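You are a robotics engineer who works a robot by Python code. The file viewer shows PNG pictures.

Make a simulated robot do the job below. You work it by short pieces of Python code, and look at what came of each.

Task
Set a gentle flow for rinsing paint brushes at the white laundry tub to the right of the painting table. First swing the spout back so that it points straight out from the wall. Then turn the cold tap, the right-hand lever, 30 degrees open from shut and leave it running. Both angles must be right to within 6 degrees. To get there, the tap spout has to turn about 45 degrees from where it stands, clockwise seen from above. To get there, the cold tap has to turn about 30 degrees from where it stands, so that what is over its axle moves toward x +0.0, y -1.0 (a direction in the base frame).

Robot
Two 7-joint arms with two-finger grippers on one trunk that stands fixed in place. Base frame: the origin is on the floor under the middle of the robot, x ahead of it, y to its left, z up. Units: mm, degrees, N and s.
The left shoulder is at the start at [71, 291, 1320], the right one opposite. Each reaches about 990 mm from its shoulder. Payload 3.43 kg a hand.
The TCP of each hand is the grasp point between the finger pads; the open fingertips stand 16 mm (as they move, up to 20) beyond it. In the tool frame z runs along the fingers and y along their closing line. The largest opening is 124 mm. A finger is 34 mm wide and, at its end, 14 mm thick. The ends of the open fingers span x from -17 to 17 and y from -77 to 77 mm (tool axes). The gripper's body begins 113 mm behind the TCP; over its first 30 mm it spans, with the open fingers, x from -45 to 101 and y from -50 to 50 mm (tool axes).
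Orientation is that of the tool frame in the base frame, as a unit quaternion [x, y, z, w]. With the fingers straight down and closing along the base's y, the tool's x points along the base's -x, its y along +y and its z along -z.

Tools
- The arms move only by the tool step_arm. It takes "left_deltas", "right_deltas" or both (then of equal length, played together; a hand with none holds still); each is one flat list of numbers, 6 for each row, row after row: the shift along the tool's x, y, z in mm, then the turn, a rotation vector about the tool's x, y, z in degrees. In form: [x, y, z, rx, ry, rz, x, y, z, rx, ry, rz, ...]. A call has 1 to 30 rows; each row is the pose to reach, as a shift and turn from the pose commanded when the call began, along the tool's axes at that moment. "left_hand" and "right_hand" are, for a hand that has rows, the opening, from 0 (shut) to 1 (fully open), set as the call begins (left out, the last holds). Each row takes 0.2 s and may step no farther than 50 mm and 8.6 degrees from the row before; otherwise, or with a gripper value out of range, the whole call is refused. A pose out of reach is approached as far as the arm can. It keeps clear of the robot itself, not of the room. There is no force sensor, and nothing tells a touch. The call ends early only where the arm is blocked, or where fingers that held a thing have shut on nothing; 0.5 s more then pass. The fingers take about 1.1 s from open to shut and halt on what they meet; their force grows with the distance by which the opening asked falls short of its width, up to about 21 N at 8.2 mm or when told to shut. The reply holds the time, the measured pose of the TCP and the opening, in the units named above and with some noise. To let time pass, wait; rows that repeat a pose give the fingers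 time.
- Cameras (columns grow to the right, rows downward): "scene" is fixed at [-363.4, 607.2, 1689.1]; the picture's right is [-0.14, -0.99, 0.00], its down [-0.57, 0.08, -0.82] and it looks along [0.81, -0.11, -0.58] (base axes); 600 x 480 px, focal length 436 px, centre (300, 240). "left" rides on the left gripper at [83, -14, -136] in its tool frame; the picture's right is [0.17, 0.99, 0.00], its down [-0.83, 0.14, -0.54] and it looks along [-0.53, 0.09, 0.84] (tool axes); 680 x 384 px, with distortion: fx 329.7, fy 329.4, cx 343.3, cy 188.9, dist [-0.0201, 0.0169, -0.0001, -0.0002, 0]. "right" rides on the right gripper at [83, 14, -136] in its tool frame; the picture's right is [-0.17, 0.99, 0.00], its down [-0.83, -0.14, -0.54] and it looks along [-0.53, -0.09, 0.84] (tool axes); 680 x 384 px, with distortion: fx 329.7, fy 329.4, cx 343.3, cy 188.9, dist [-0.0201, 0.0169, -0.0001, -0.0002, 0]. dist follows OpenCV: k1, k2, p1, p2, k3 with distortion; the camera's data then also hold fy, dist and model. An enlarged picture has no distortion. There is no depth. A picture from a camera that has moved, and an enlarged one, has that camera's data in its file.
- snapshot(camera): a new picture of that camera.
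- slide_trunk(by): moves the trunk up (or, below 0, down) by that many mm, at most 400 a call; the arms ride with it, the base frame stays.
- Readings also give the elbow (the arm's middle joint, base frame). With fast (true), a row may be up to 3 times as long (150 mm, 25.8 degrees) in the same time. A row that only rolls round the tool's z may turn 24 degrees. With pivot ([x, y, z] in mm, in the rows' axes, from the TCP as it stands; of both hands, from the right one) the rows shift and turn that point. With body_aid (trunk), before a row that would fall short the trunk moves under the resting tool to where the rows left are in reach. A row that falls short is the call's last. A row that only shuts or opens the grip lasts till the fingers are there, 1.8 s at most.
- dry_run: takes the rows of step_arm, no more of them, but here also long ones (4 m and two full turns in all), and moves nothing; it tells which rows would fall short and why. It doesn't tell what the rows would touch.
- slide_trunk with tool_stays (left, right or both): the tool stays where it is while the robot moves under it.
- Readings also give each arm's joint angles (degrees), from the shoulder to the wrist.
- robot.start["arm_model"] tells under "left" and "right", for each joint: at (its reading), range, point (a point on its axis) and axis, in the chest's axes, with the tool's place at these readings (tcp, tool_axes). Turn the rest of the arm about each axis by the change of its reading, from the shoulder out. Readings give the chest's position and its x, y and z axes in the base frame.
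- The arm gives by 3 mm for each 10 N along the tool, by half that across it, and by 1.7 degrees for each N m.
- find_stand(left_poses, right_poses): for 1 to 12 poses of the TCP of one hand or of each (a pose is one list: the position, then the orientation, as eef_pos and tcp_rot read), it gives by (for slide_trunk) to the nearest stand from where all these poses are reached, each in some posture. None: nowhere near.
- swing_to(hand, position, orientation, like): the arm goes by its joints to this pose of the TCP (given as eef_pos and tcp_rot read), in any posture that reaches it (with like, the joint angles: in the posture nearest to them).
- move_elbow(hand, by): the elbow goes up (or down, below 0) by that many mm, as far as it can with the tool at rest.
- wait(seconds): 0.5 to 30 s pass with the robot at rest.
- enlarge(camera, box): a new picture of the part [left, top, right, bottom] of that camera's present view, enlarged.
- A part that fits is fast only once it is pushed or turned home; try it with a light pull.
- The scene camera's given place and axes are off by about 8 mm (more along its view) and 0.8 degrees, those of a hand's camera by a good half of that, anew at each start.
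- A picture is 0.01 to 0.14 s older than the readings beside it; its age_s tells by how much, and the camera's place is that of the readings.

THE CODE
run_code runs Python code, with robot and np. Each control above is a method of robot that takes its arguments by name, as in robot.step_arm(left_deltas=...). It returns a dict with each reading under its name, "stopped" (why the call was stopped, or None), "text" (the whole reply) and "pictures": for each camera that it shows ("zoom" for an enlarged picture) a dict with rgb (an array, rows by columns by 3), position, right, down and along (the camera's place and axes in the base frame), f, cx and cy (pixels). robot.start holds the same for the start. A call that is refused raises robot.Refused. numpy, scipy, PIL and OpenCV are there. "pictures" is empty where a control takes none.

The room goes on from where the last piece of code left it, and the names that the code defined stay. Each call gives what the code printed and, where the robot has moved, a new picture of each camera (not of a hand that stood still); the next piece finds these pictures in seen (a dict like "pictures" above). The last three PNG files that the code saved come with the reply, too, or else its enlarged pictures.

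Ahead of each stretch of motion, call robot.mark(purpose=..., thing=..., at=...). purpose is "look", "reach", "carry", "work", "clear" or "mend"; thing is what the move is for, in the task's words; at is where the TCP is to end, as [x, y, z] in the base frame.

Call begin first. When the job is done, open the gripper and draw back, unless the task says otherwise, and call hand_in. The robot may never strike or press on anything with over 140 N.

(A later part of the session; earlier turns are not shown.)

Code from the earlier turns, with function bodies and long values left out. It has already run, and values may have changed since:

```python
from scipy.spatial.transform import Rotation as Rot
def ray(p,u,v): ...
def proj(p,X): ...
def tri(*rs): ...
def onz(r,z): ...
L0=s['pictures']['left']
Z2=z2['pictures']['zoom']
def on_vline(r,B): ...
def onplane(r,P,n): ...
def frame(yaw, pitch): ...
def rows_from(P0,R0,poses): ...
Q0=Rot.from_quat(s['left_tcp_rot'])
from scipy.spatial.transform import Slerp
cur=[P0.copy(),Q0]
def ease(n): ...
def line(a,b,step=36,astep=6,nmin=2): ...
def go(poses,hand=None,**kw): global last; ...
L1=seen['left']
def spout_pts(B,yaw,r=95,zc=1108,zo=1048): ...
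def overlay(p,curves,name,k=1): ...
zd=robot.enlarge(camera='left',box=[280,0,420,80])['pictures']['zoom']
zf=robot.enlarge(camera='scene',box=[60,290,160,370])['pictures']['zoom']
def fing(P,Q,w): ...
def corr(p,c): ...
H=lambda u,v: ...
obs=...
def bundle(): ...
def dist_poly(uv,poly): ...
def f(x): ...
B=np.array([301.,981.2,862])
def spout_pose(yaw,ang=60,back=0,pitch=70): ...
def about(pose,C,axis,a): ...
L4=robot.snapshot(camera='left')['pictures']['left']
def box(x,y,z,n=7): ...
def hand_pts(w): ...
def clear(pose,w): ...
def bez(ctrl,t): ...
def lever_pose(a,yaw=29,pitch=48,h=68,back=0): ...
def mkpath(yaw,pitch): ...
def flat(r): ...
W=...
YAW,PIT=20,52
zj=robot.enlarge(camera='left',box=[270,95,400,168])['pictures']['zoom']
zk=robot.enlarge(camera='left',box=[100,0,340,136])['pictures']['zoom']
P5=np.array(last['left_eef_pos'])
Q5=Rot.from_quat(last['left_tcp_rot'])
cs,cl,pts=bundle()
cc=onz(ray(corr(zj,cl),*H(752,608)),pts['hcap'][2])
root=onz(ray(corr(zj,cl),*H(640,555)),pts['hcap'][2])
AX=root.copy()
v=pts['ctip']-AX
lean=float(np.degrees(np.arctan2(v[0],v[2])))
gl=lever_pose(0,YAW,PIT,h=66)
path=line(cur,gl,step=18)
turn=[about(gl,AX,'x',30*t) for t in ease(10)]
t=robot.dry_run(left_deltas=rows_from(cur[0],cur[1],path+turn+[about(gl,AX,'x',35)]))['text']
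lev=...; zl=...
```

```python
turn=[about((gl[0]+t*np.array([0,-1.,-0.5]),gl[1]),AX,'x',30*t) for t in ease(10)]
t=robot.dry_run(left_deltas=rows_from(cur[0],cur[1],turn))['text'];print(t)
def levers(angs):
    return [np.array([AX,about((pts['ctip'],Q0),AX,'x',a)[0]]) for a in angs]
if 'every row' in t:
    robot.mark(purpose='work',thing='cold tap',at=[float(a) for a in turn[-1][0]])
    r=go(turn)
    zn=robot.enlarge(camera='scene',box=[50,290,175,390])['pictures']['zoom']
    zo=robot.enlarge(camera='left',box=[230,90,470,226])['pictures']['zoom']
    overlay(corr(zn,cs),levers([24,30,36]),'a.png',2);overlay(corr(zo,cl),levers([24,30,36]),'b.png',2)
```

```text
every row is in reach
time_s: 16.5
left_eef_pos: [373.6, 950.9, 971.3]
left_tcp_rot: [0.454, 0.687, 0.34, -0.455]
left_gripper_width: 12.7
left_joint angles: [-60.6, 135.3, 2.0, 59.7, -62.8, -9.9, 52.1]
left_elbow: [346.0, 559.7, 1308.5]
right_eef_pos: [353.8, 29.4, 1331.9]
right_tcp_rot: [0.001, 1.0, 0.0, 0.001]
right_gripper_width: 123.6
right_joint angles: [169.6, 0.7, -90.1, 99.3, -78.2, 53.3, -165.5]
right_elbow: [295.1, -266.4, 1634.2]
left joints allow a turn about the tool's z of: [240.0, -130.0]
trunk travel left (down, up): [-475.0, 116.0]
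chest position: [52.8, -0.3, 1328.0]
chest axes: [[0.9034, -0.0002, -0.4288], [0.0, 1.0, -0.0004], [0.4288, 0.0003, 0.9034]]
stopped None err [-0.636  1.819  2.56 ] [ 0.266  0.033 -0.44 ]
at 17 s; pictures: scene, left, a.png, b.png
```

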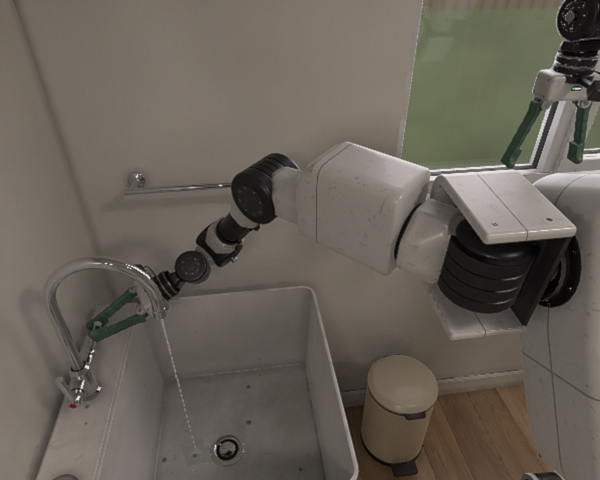

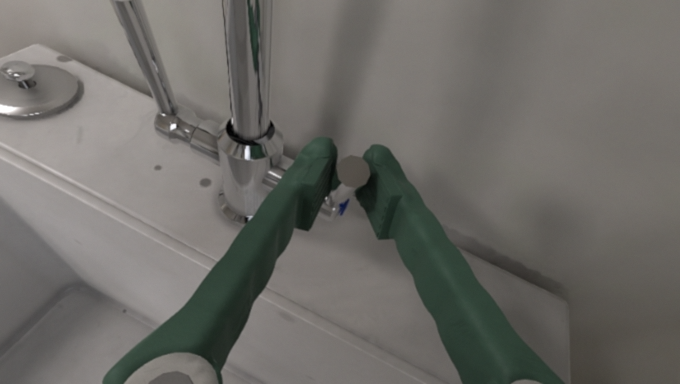

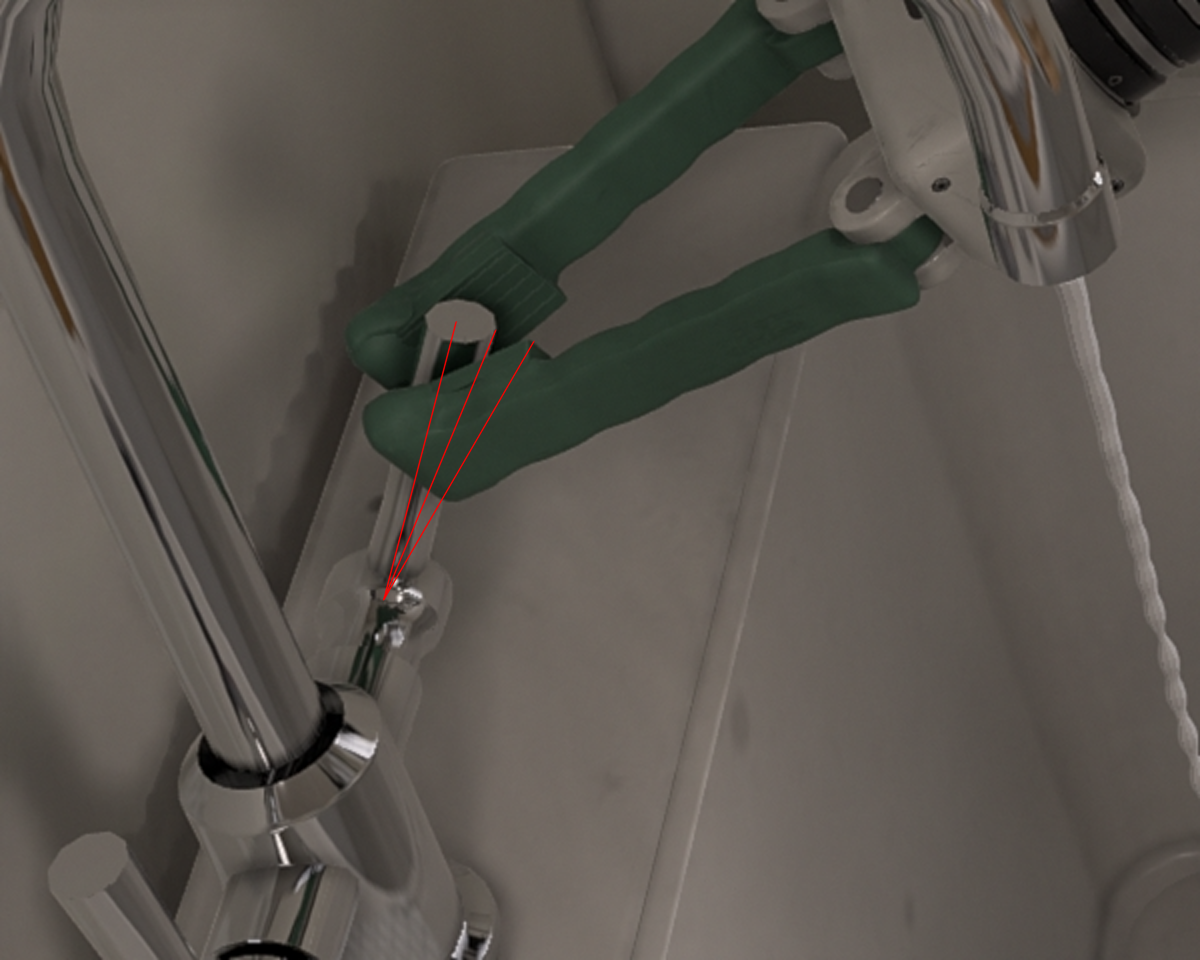

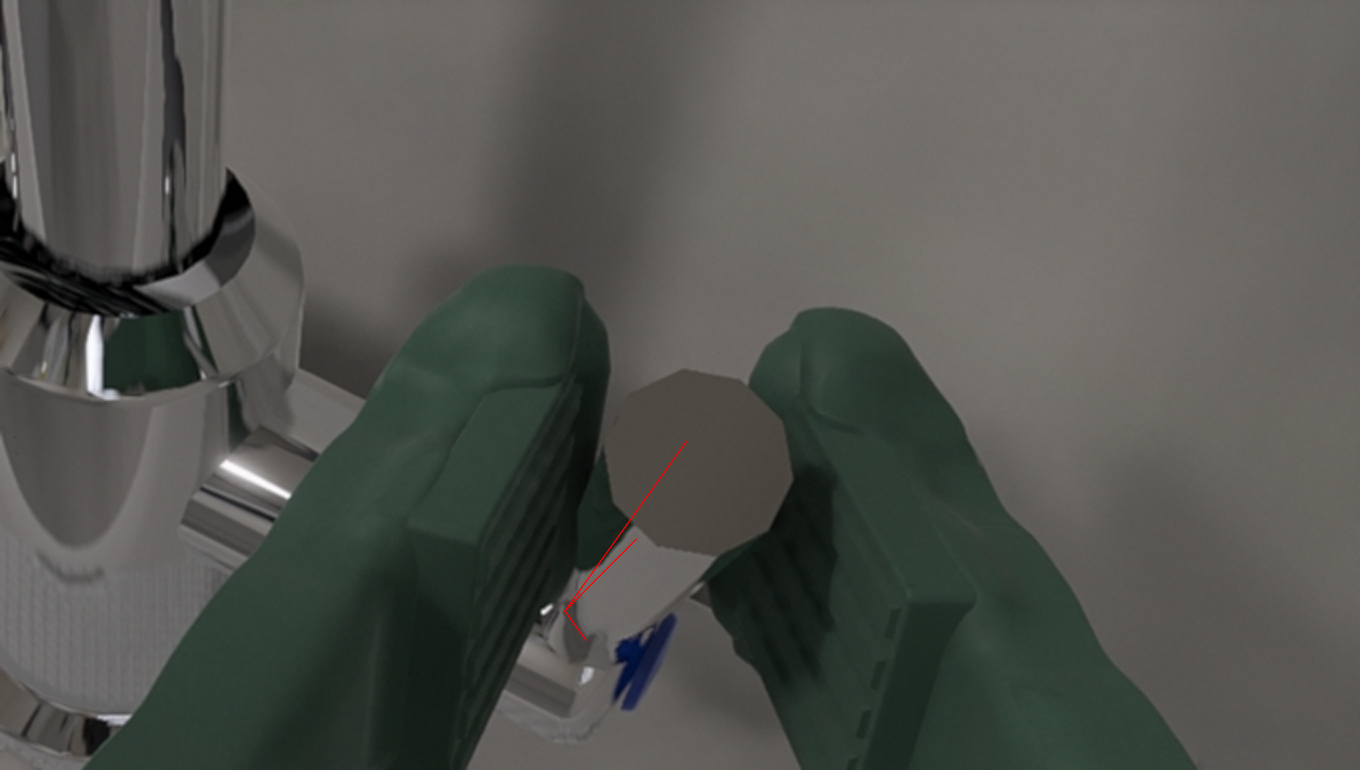

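```python
zp=robot.enlarge(camera='left',box=[100,80,380,238])['pictures']['zoom']
obs['ccap'].append(('l',zo,H(651,663),.6))
obs['ctip2']=[('s',zn,H(461,321),.3),('l',zo,H(699,462),1.)]
cs,cl,pts=bundle()
c=np.linalg.norm(pts['ctip2']-pts['ctip'])
for za_ in (904,908,913):
    print(za_,np.degrees(2*np.arcsin(c/2/(pts['ctip'][2]-za_))))
overlay(corr(zp,cl),[np.array([[220,982.4,zz],[385,982.4,zz]]) for zz in (903,913)],'a.png',2)
overlay(corr(Z2,cs),[np.array([[227,982.4,zz],[376,982.4,zz]]) for zz in (903,913)],'b.png',2)
```

```text
cost 16.676501106740556 [ 6.841 -3.386 11.301  0.154 -0.251  0.259] [ 0.338  1.165  2.499 -0.016  0.118  0.64 ]
d1 [490.403 647.702 554.373]
d2 [527.238 609.21  555.28 ]
d3 [370.965 825.431 554.038]
d4 [295.66  796.788 554.777]
d5 [295.    875.671 554.764]
d6 [257.424 853.503 554.428]
d7 [220.029 525.189 554.3  ]
k1 [ 445.405 1015.922  862.573]
k2 [259.674 976.943 862.424]
ctip [376.186 982.385 996.304]
hcap [227.274 980.949 913.569]
k3 [219.931 969.956 861.274]
htip [226.994 982.936 995.732]
ccap [375.11  983.031 910.943]
ctip2 [377.386 948.382 987.824]
904 21.898708909230024
908 22.9038024831447
913 24.298879125703422
at 17 s; pictures: a.png, b.png
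```

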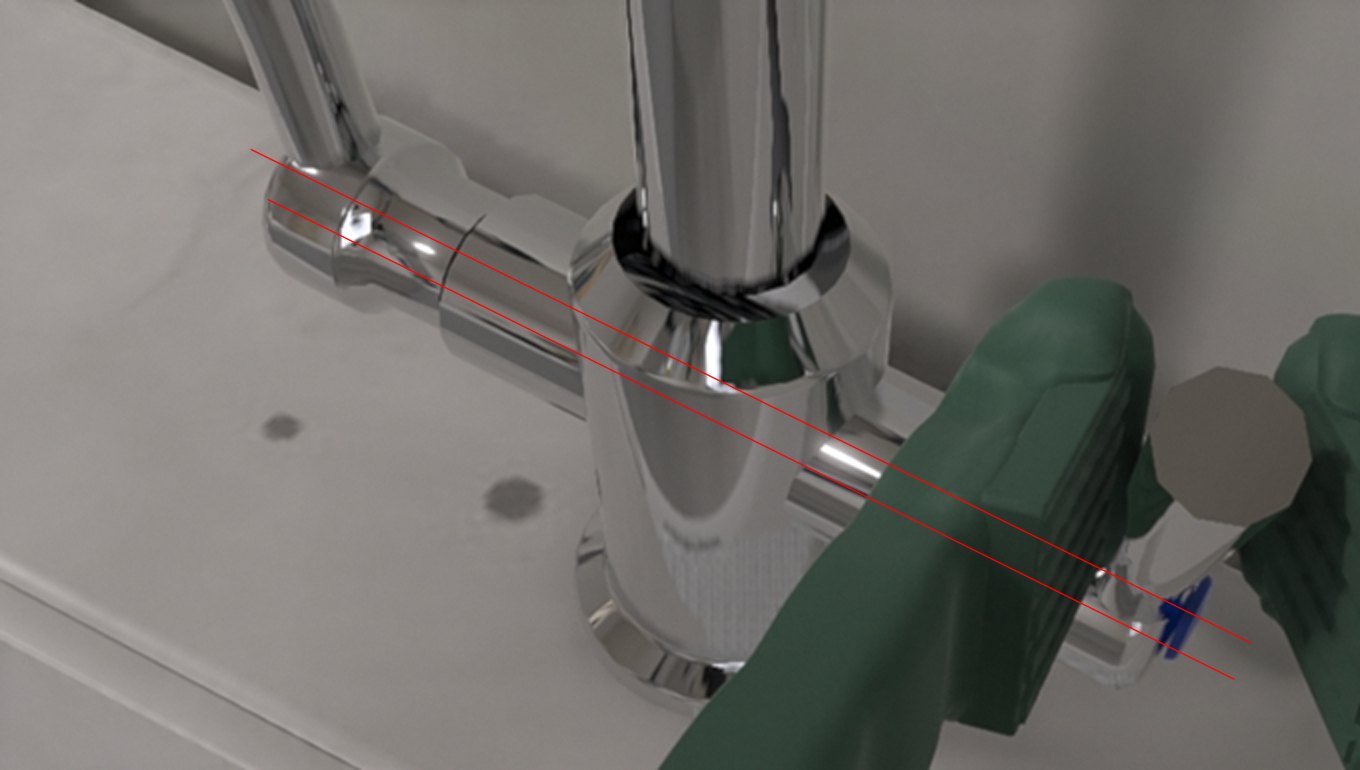

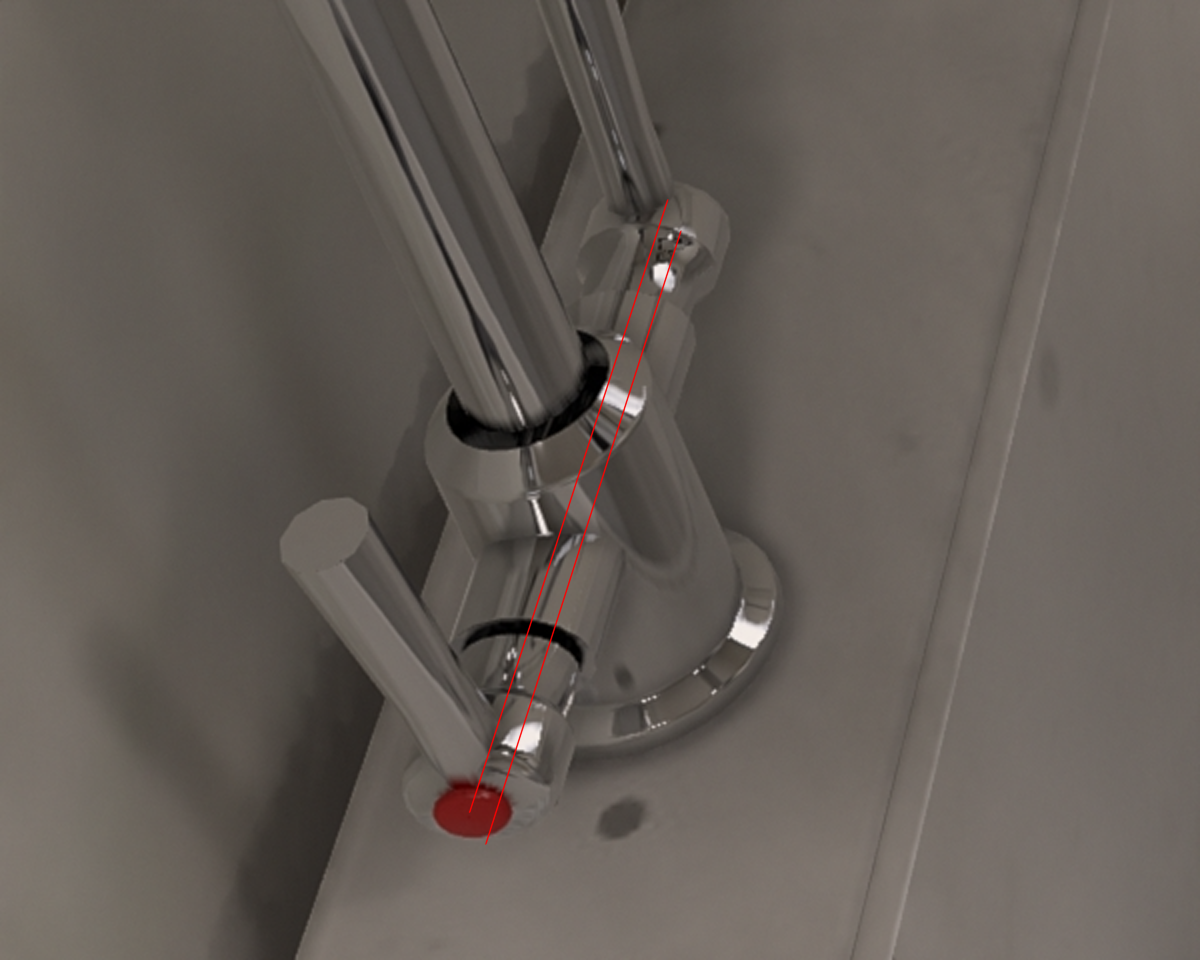

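```python
AX=np.array([365.,982.4,911.5])
def more(a):
    return about(cur,AX,'x',a)[0],about(cur,AX,'x',a*0.5)[1]
turn=[more(6.3*t) for t in ease(4)]
t=robot.dry_run(left_deltas=rows_from(cur[0],cur[1],turn))['text'];print(t)
if 'every row' in t:
    robot.mark(purpose='work',thing='cold tap',at=[float(a) for a in turn[-1][0]])
    r=go(turn)
    zq=robot.enlarge(camera='scene',box=[50,290,175,390])['pictures']['zoom']
    zr=robot.enlarge(camera='left',box=[230,90,470,226])['pictures']['zoom']
    overlay(corr(zq,cs),levers([24,30,36]),'a.png',2);overlay(corr(zr,cl),levers([24,30,36]),'b.png',2)
```

```text
every row is in reach
time_s: 17.7
left_eef_pos: [374.3, 945.2, 968.4]
left_tcp_rot: [0.439, 0.678, 0.361, -0.467]
left_gripper_width: 12.7
left_joint angles: [-63.7, 136.8, 2.9, 59.0, -65.1, -11.3, 56.2]
left_elbow: [351.9, 553.0, 1294.0]
right_eef_pos: [353.6, 28.7, 1331.7]
right_tcp_rot: [0.001, 1.0, 0.001, 0.001]
right_gripper_width: 123.6
right_joint angles: [169.6, 0.7, -90.1, 99.3, -78.2, 53.3, -165.5]
right_elbow: [295.1, -266.4, 1634.2]
left joints allow a turn about the tool's z of: [240.0, -120.0]
trunk travel left (down, up): [-475.0, 116.0]
chest position: [53.0, -0.7, 1328.0]
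chest axes: [[0.9033, 0.0, -0.429], [0.0, 1.0, -0.0001], [0.429, 0.0001, 0.9033]]
stopped None err [0.064 2.199 3.662] [ 0.525 -0.207 -0.359]
at 18 s; pictures: scene, left, a.png, b.png
```

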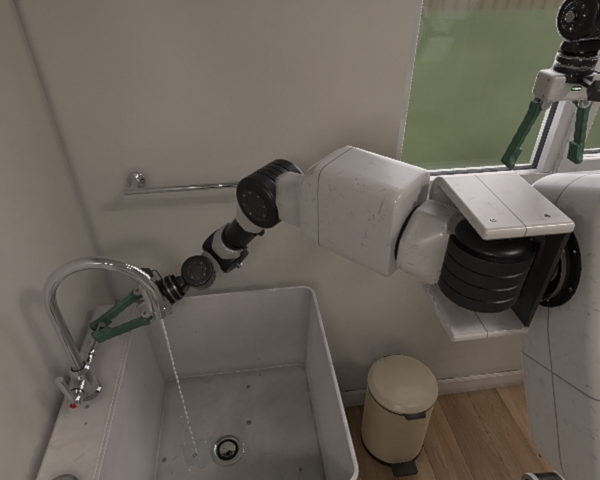

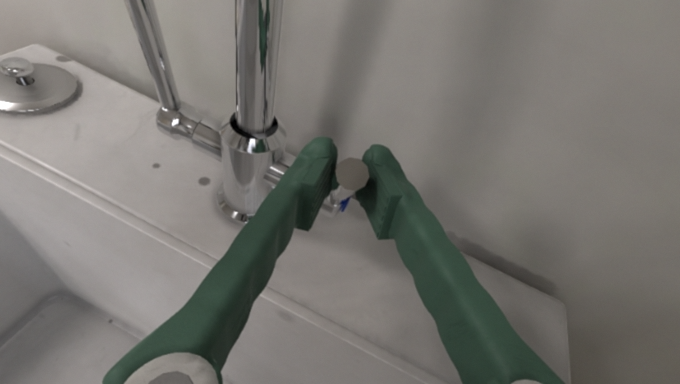

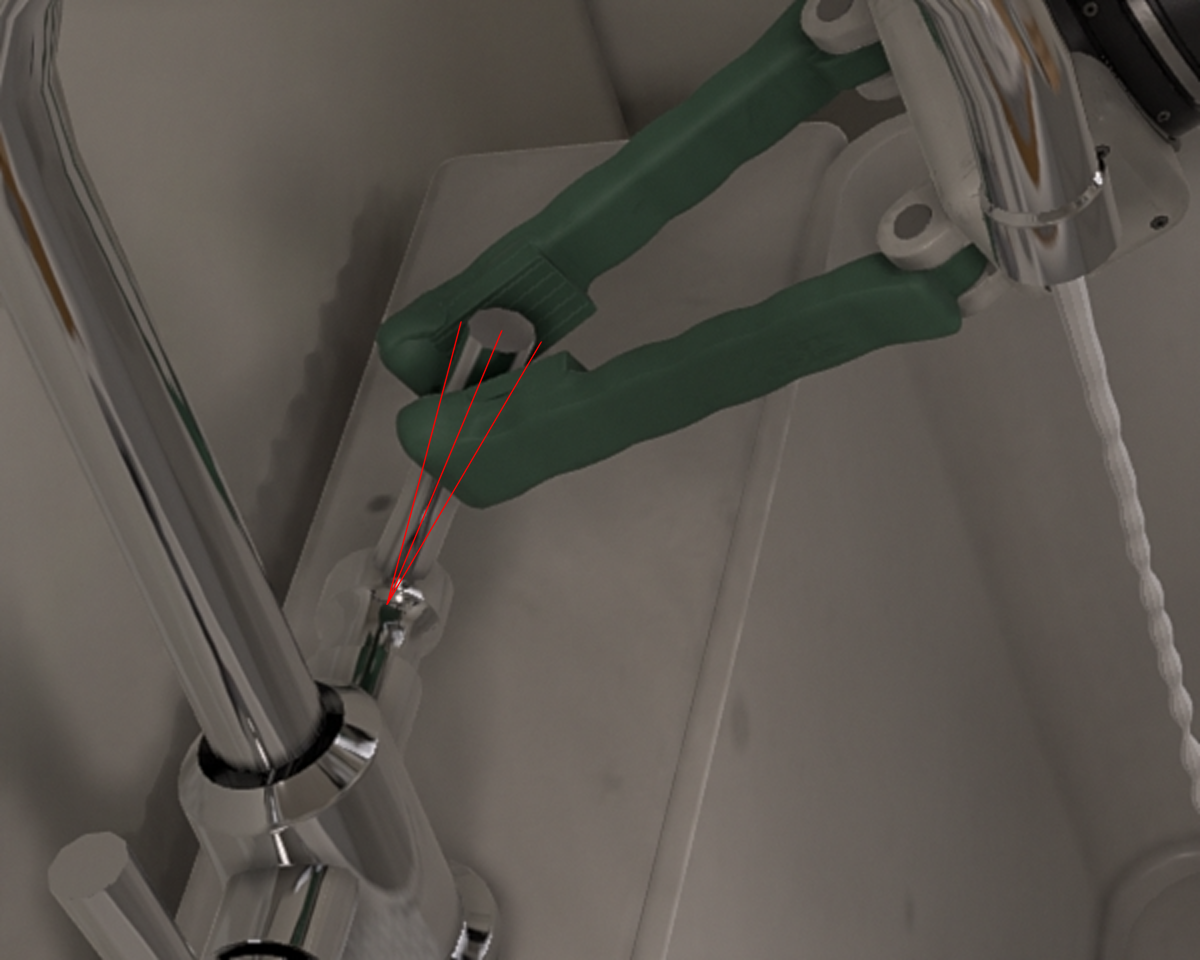

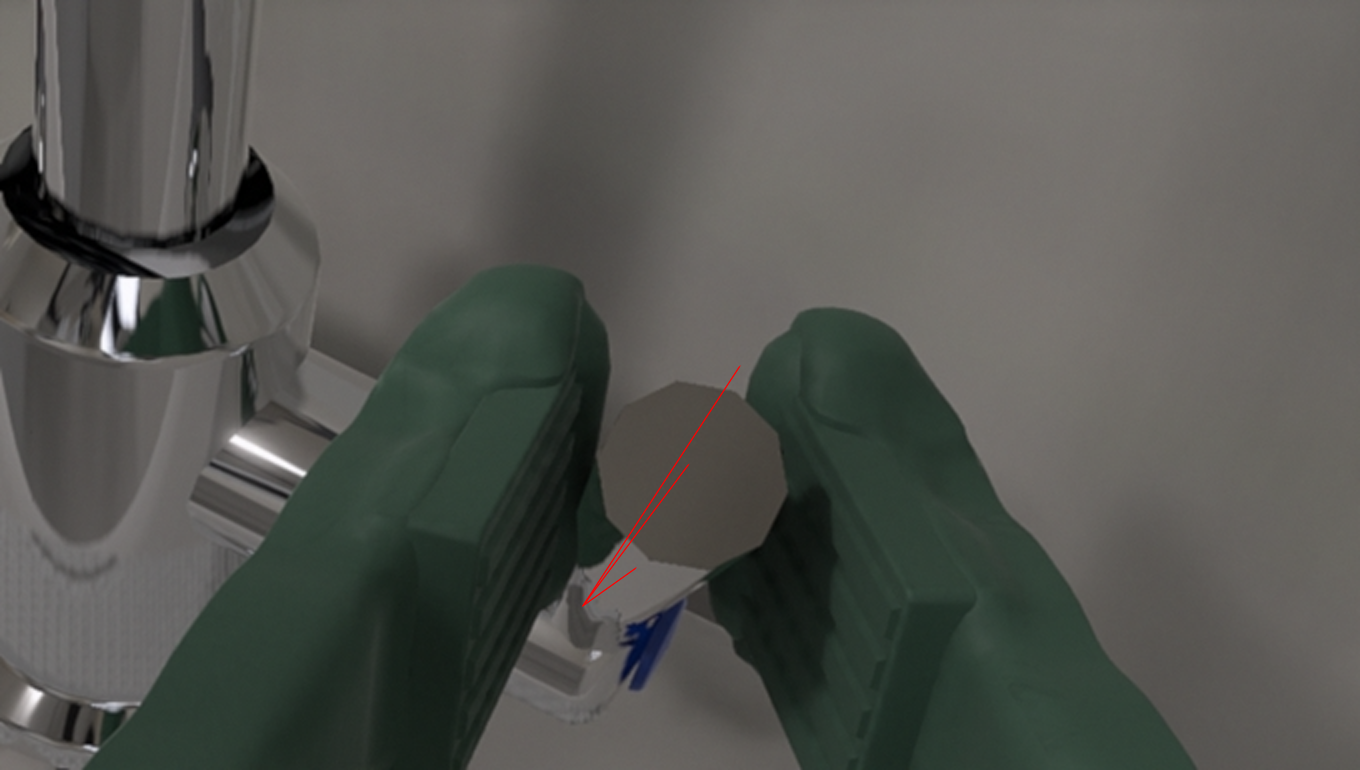

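```python
rel=(cur[0]+np.array([0,1.,1.5]),cur[1])
zt=rel[1].apply([0,0,1])
ctrl=[rel[0],rel[0]-zt*100,rel[0]-zt*170+[10,0,60]]
Rend=Rot.from_euler('x',-14,degrees=True)*rel[1]
sl=Slerp([0,1],Rot.concatenate([rel[1],Rend]))
out=[(bez(ctrl,e),sl(min(1,e))) for e in ease(8)]
for p in out:
    X=p[0]+p[1].apply(hand_pts(51))
    print(p[0],clear(p,51),np.linalg.norm(X[:,:2]-[301,791],axis=1).min())
t=robot.dry_run(left_deltas=rows_from(cur[0],cur[1],[rel]+out))['text'];print(t)
if 'every row' in t:
    robot.mark(purpose='clear',thing='cold tap',at=[float(a) for a in out[-1][0]])
    r=go([rel],hand=0.41)
    if r['left_gripper_width']>45:
        r=go(out)
    zs=robot.enlarge(camera='scene',box=[20,245,230,413])['pictures']['zoom']
    Lf=robot.snapshot(camera='left')['pictures']['left']
    c=levers([24,30,36])+[spout_pts(B,0,95,1115,1055)]
    overlay(corr(zs,cs),c,'a.png',2);overlay(corr(Lf,cl),c,'b.png',2)
```

```text
[379.659 929.173 971.816] (np.float64(43.1), 967, 947, 534) 57.99075107900774
[387.361 908.789 980.955] (np.float64(49.5), 947, 956, 542) 60.8941646678493
[396.59  885.395 993.783] (np.float64(57.7), 924, 969, 551) 68.9471488289244
[ 406.591  861.306 1009.987] (np.float64(67.5), 900, 985, 561) 77.88726969010348
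[ 416.608  838.495 1028.604] (np.float64(72.2), 877, 1004, 571) 83.23403431585848
[ 425.878  818.551 1047.952] (np.float64(73.7), 858, 1023, 580) 84.75533612248778
[ 433.633  802.722 1065.699] (np.float64(76.0), 842, 1041, 588) 87.02363069885966
[ 439.106  792.022 1079.074] (np.float64(79.6), 831, 1053, 594) 90.59297530679875
every row is in reach
time_s: 18.4
left_eef_pos: [374.6, 942.7, 967.7]
left_tcp_rot: [0.44, 0.679, 0.358, -0.467]
left_gripper_width: 51.4
left_joint angles: [-63.3, 136.8, 2.9, 59.4, -65.0, -11.2, 56.0]
left_elbow: [356.7, 554.0, 1294.6]
right_eef_pos: [353.7, 28.7, 1331.8]
right_tcp_rot: [0.001, 1.0, 0.001, 0.001]
right_gripper_width: 123.6
right_joint angles: [169.7, 0.7, -90.1, 99.3, -78.2, 53.3, -165.5]
right_elbow: [295.1, -266.4, 1634.2]
left joints allow a turn about the tool's z of: [240.0, -120.0]
trunk travel left (down, up): [-475.0, 116.0]
chest position: [52.6, 0.6, 1329.3]
chest axes: [[0.9033, 0.0, -0.4291], [0.0, 1.0, -0.0001], [0.4291, 0.0001, 0.9033]]
stopped None err [ 0.364 -1.301  1.462] [ 0.197 -0.069 -0.226]
time_s: 20.9
left_eef_pos: [438.9, 790.4, 1079.7]
left_tcp_rot: [0.495, 0.716, 0.271, -0.411]
left_gripper_width: 51.4
left_joint angles: [-34.1, 142.0, 7.1, 84.2, -80.3, -2.8, 52.5]
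left_elbow: [351.9, 526.4, 1448.5]
right_eef_pos: [354.1, 28.7, 1331.5]
right_tcp_rot: [0.001, 1.0, 0.001, 0.0]
right_gripper_width: 123.6
right_joint angles: [169.6, 0.7, -90.1, 99.3, -78.2, 53.3, -165.5]
right_elbow: [296.9, -264.4, 1634.3]
left joints allow a turn about the tool's z of: [220.0, -120.0]
trunk travel left (down, up): [-475.0, 116.0]
chest position: [53.0, 0.7, 1329.3]
chest axes: [[0.9031, -0.0001, -0.4294], [0.0, 1.0, -0.0002], [0.4294, 0.0001, 0.9031]]
stopped None err [-0.206 -1.622  0.626] [ 0.113  0.175 -0.295]
at 21 s; pictures: scene, left, a.png, b.png
```

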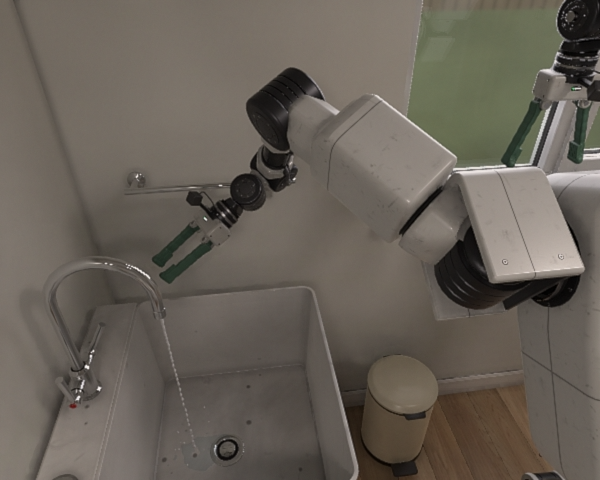

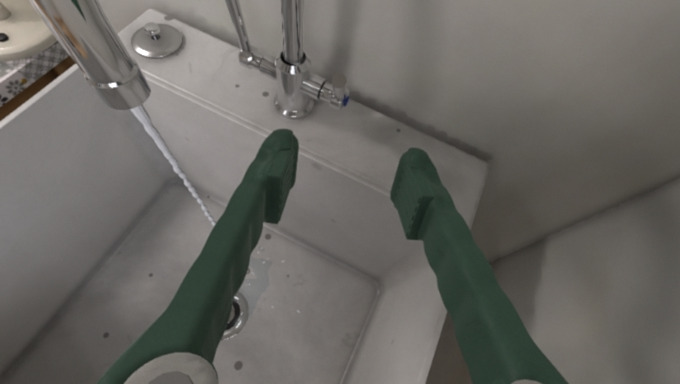

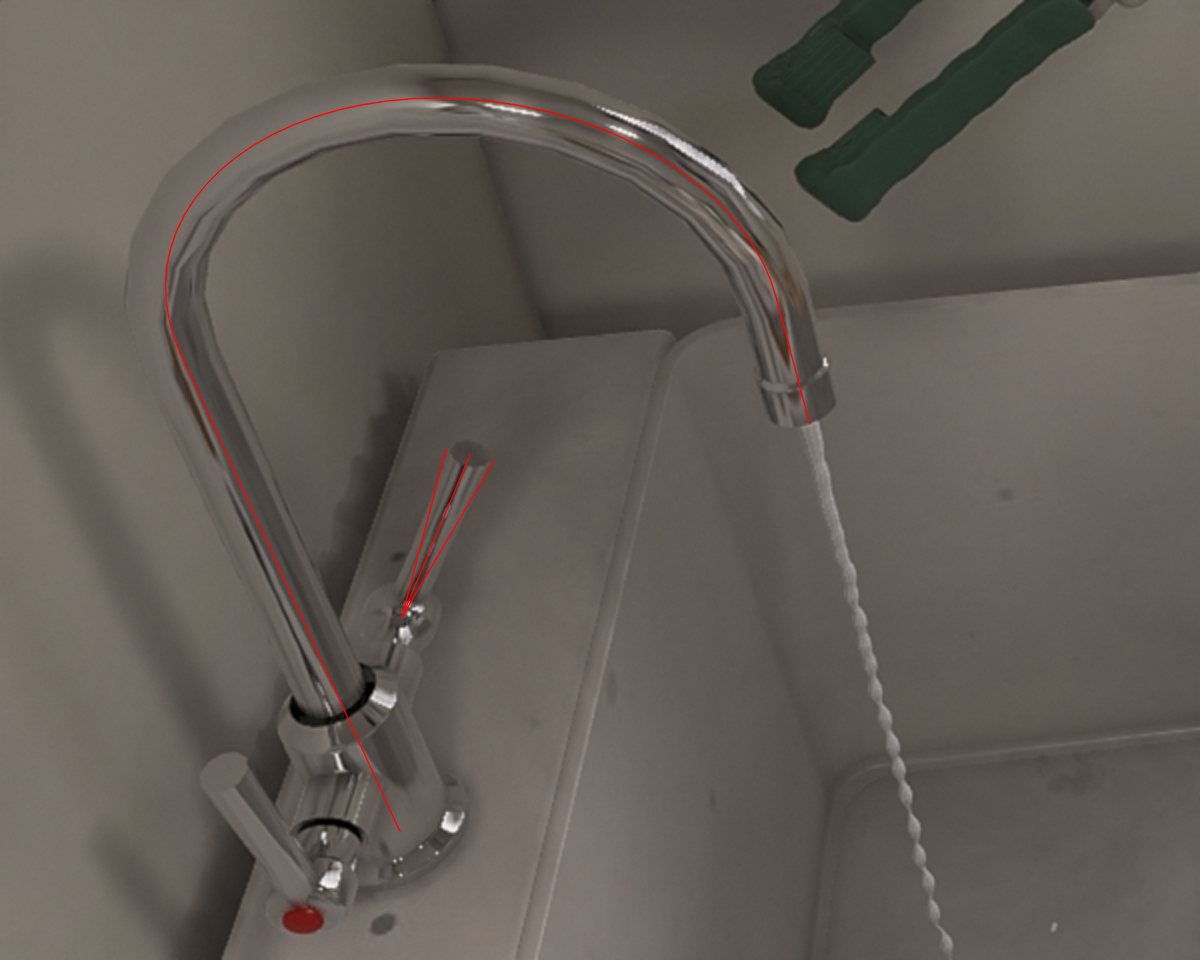

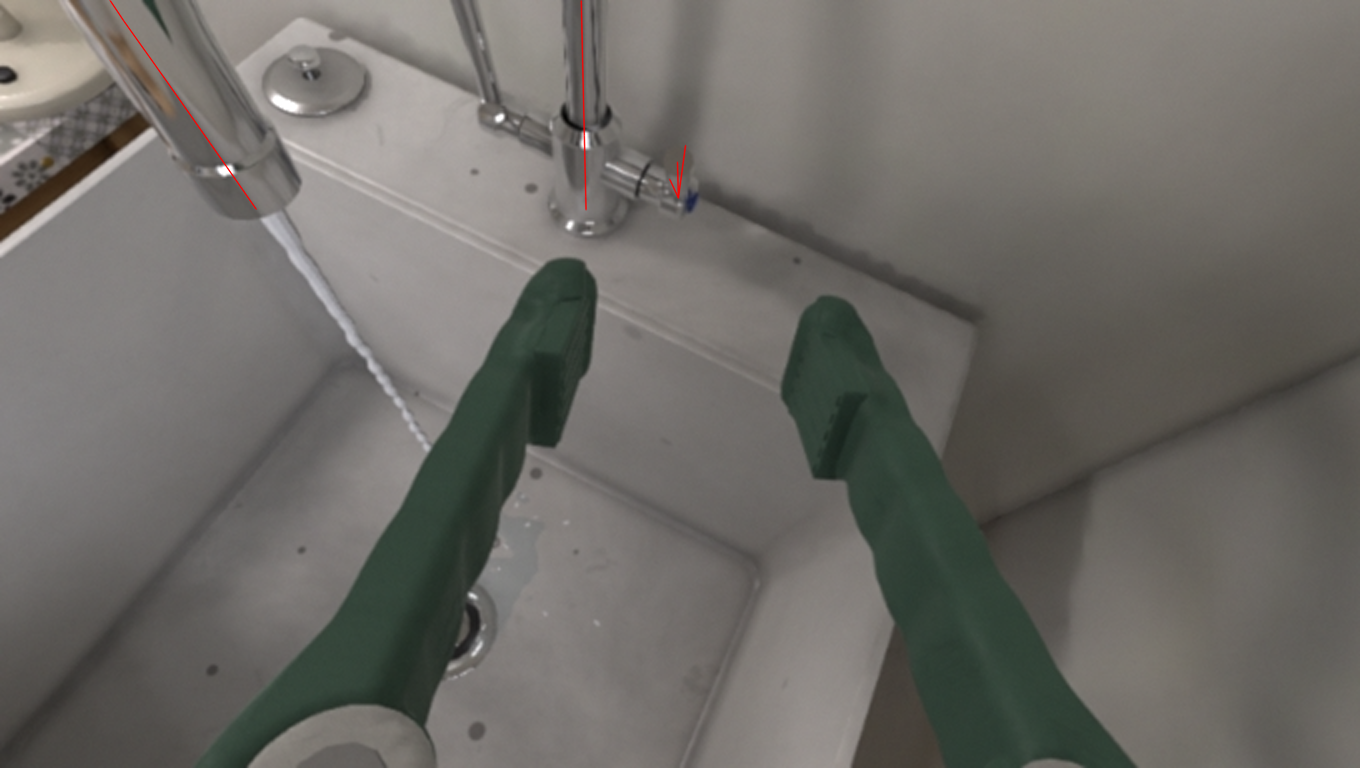

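Request:
hand_in()

```text
Handed in.
```

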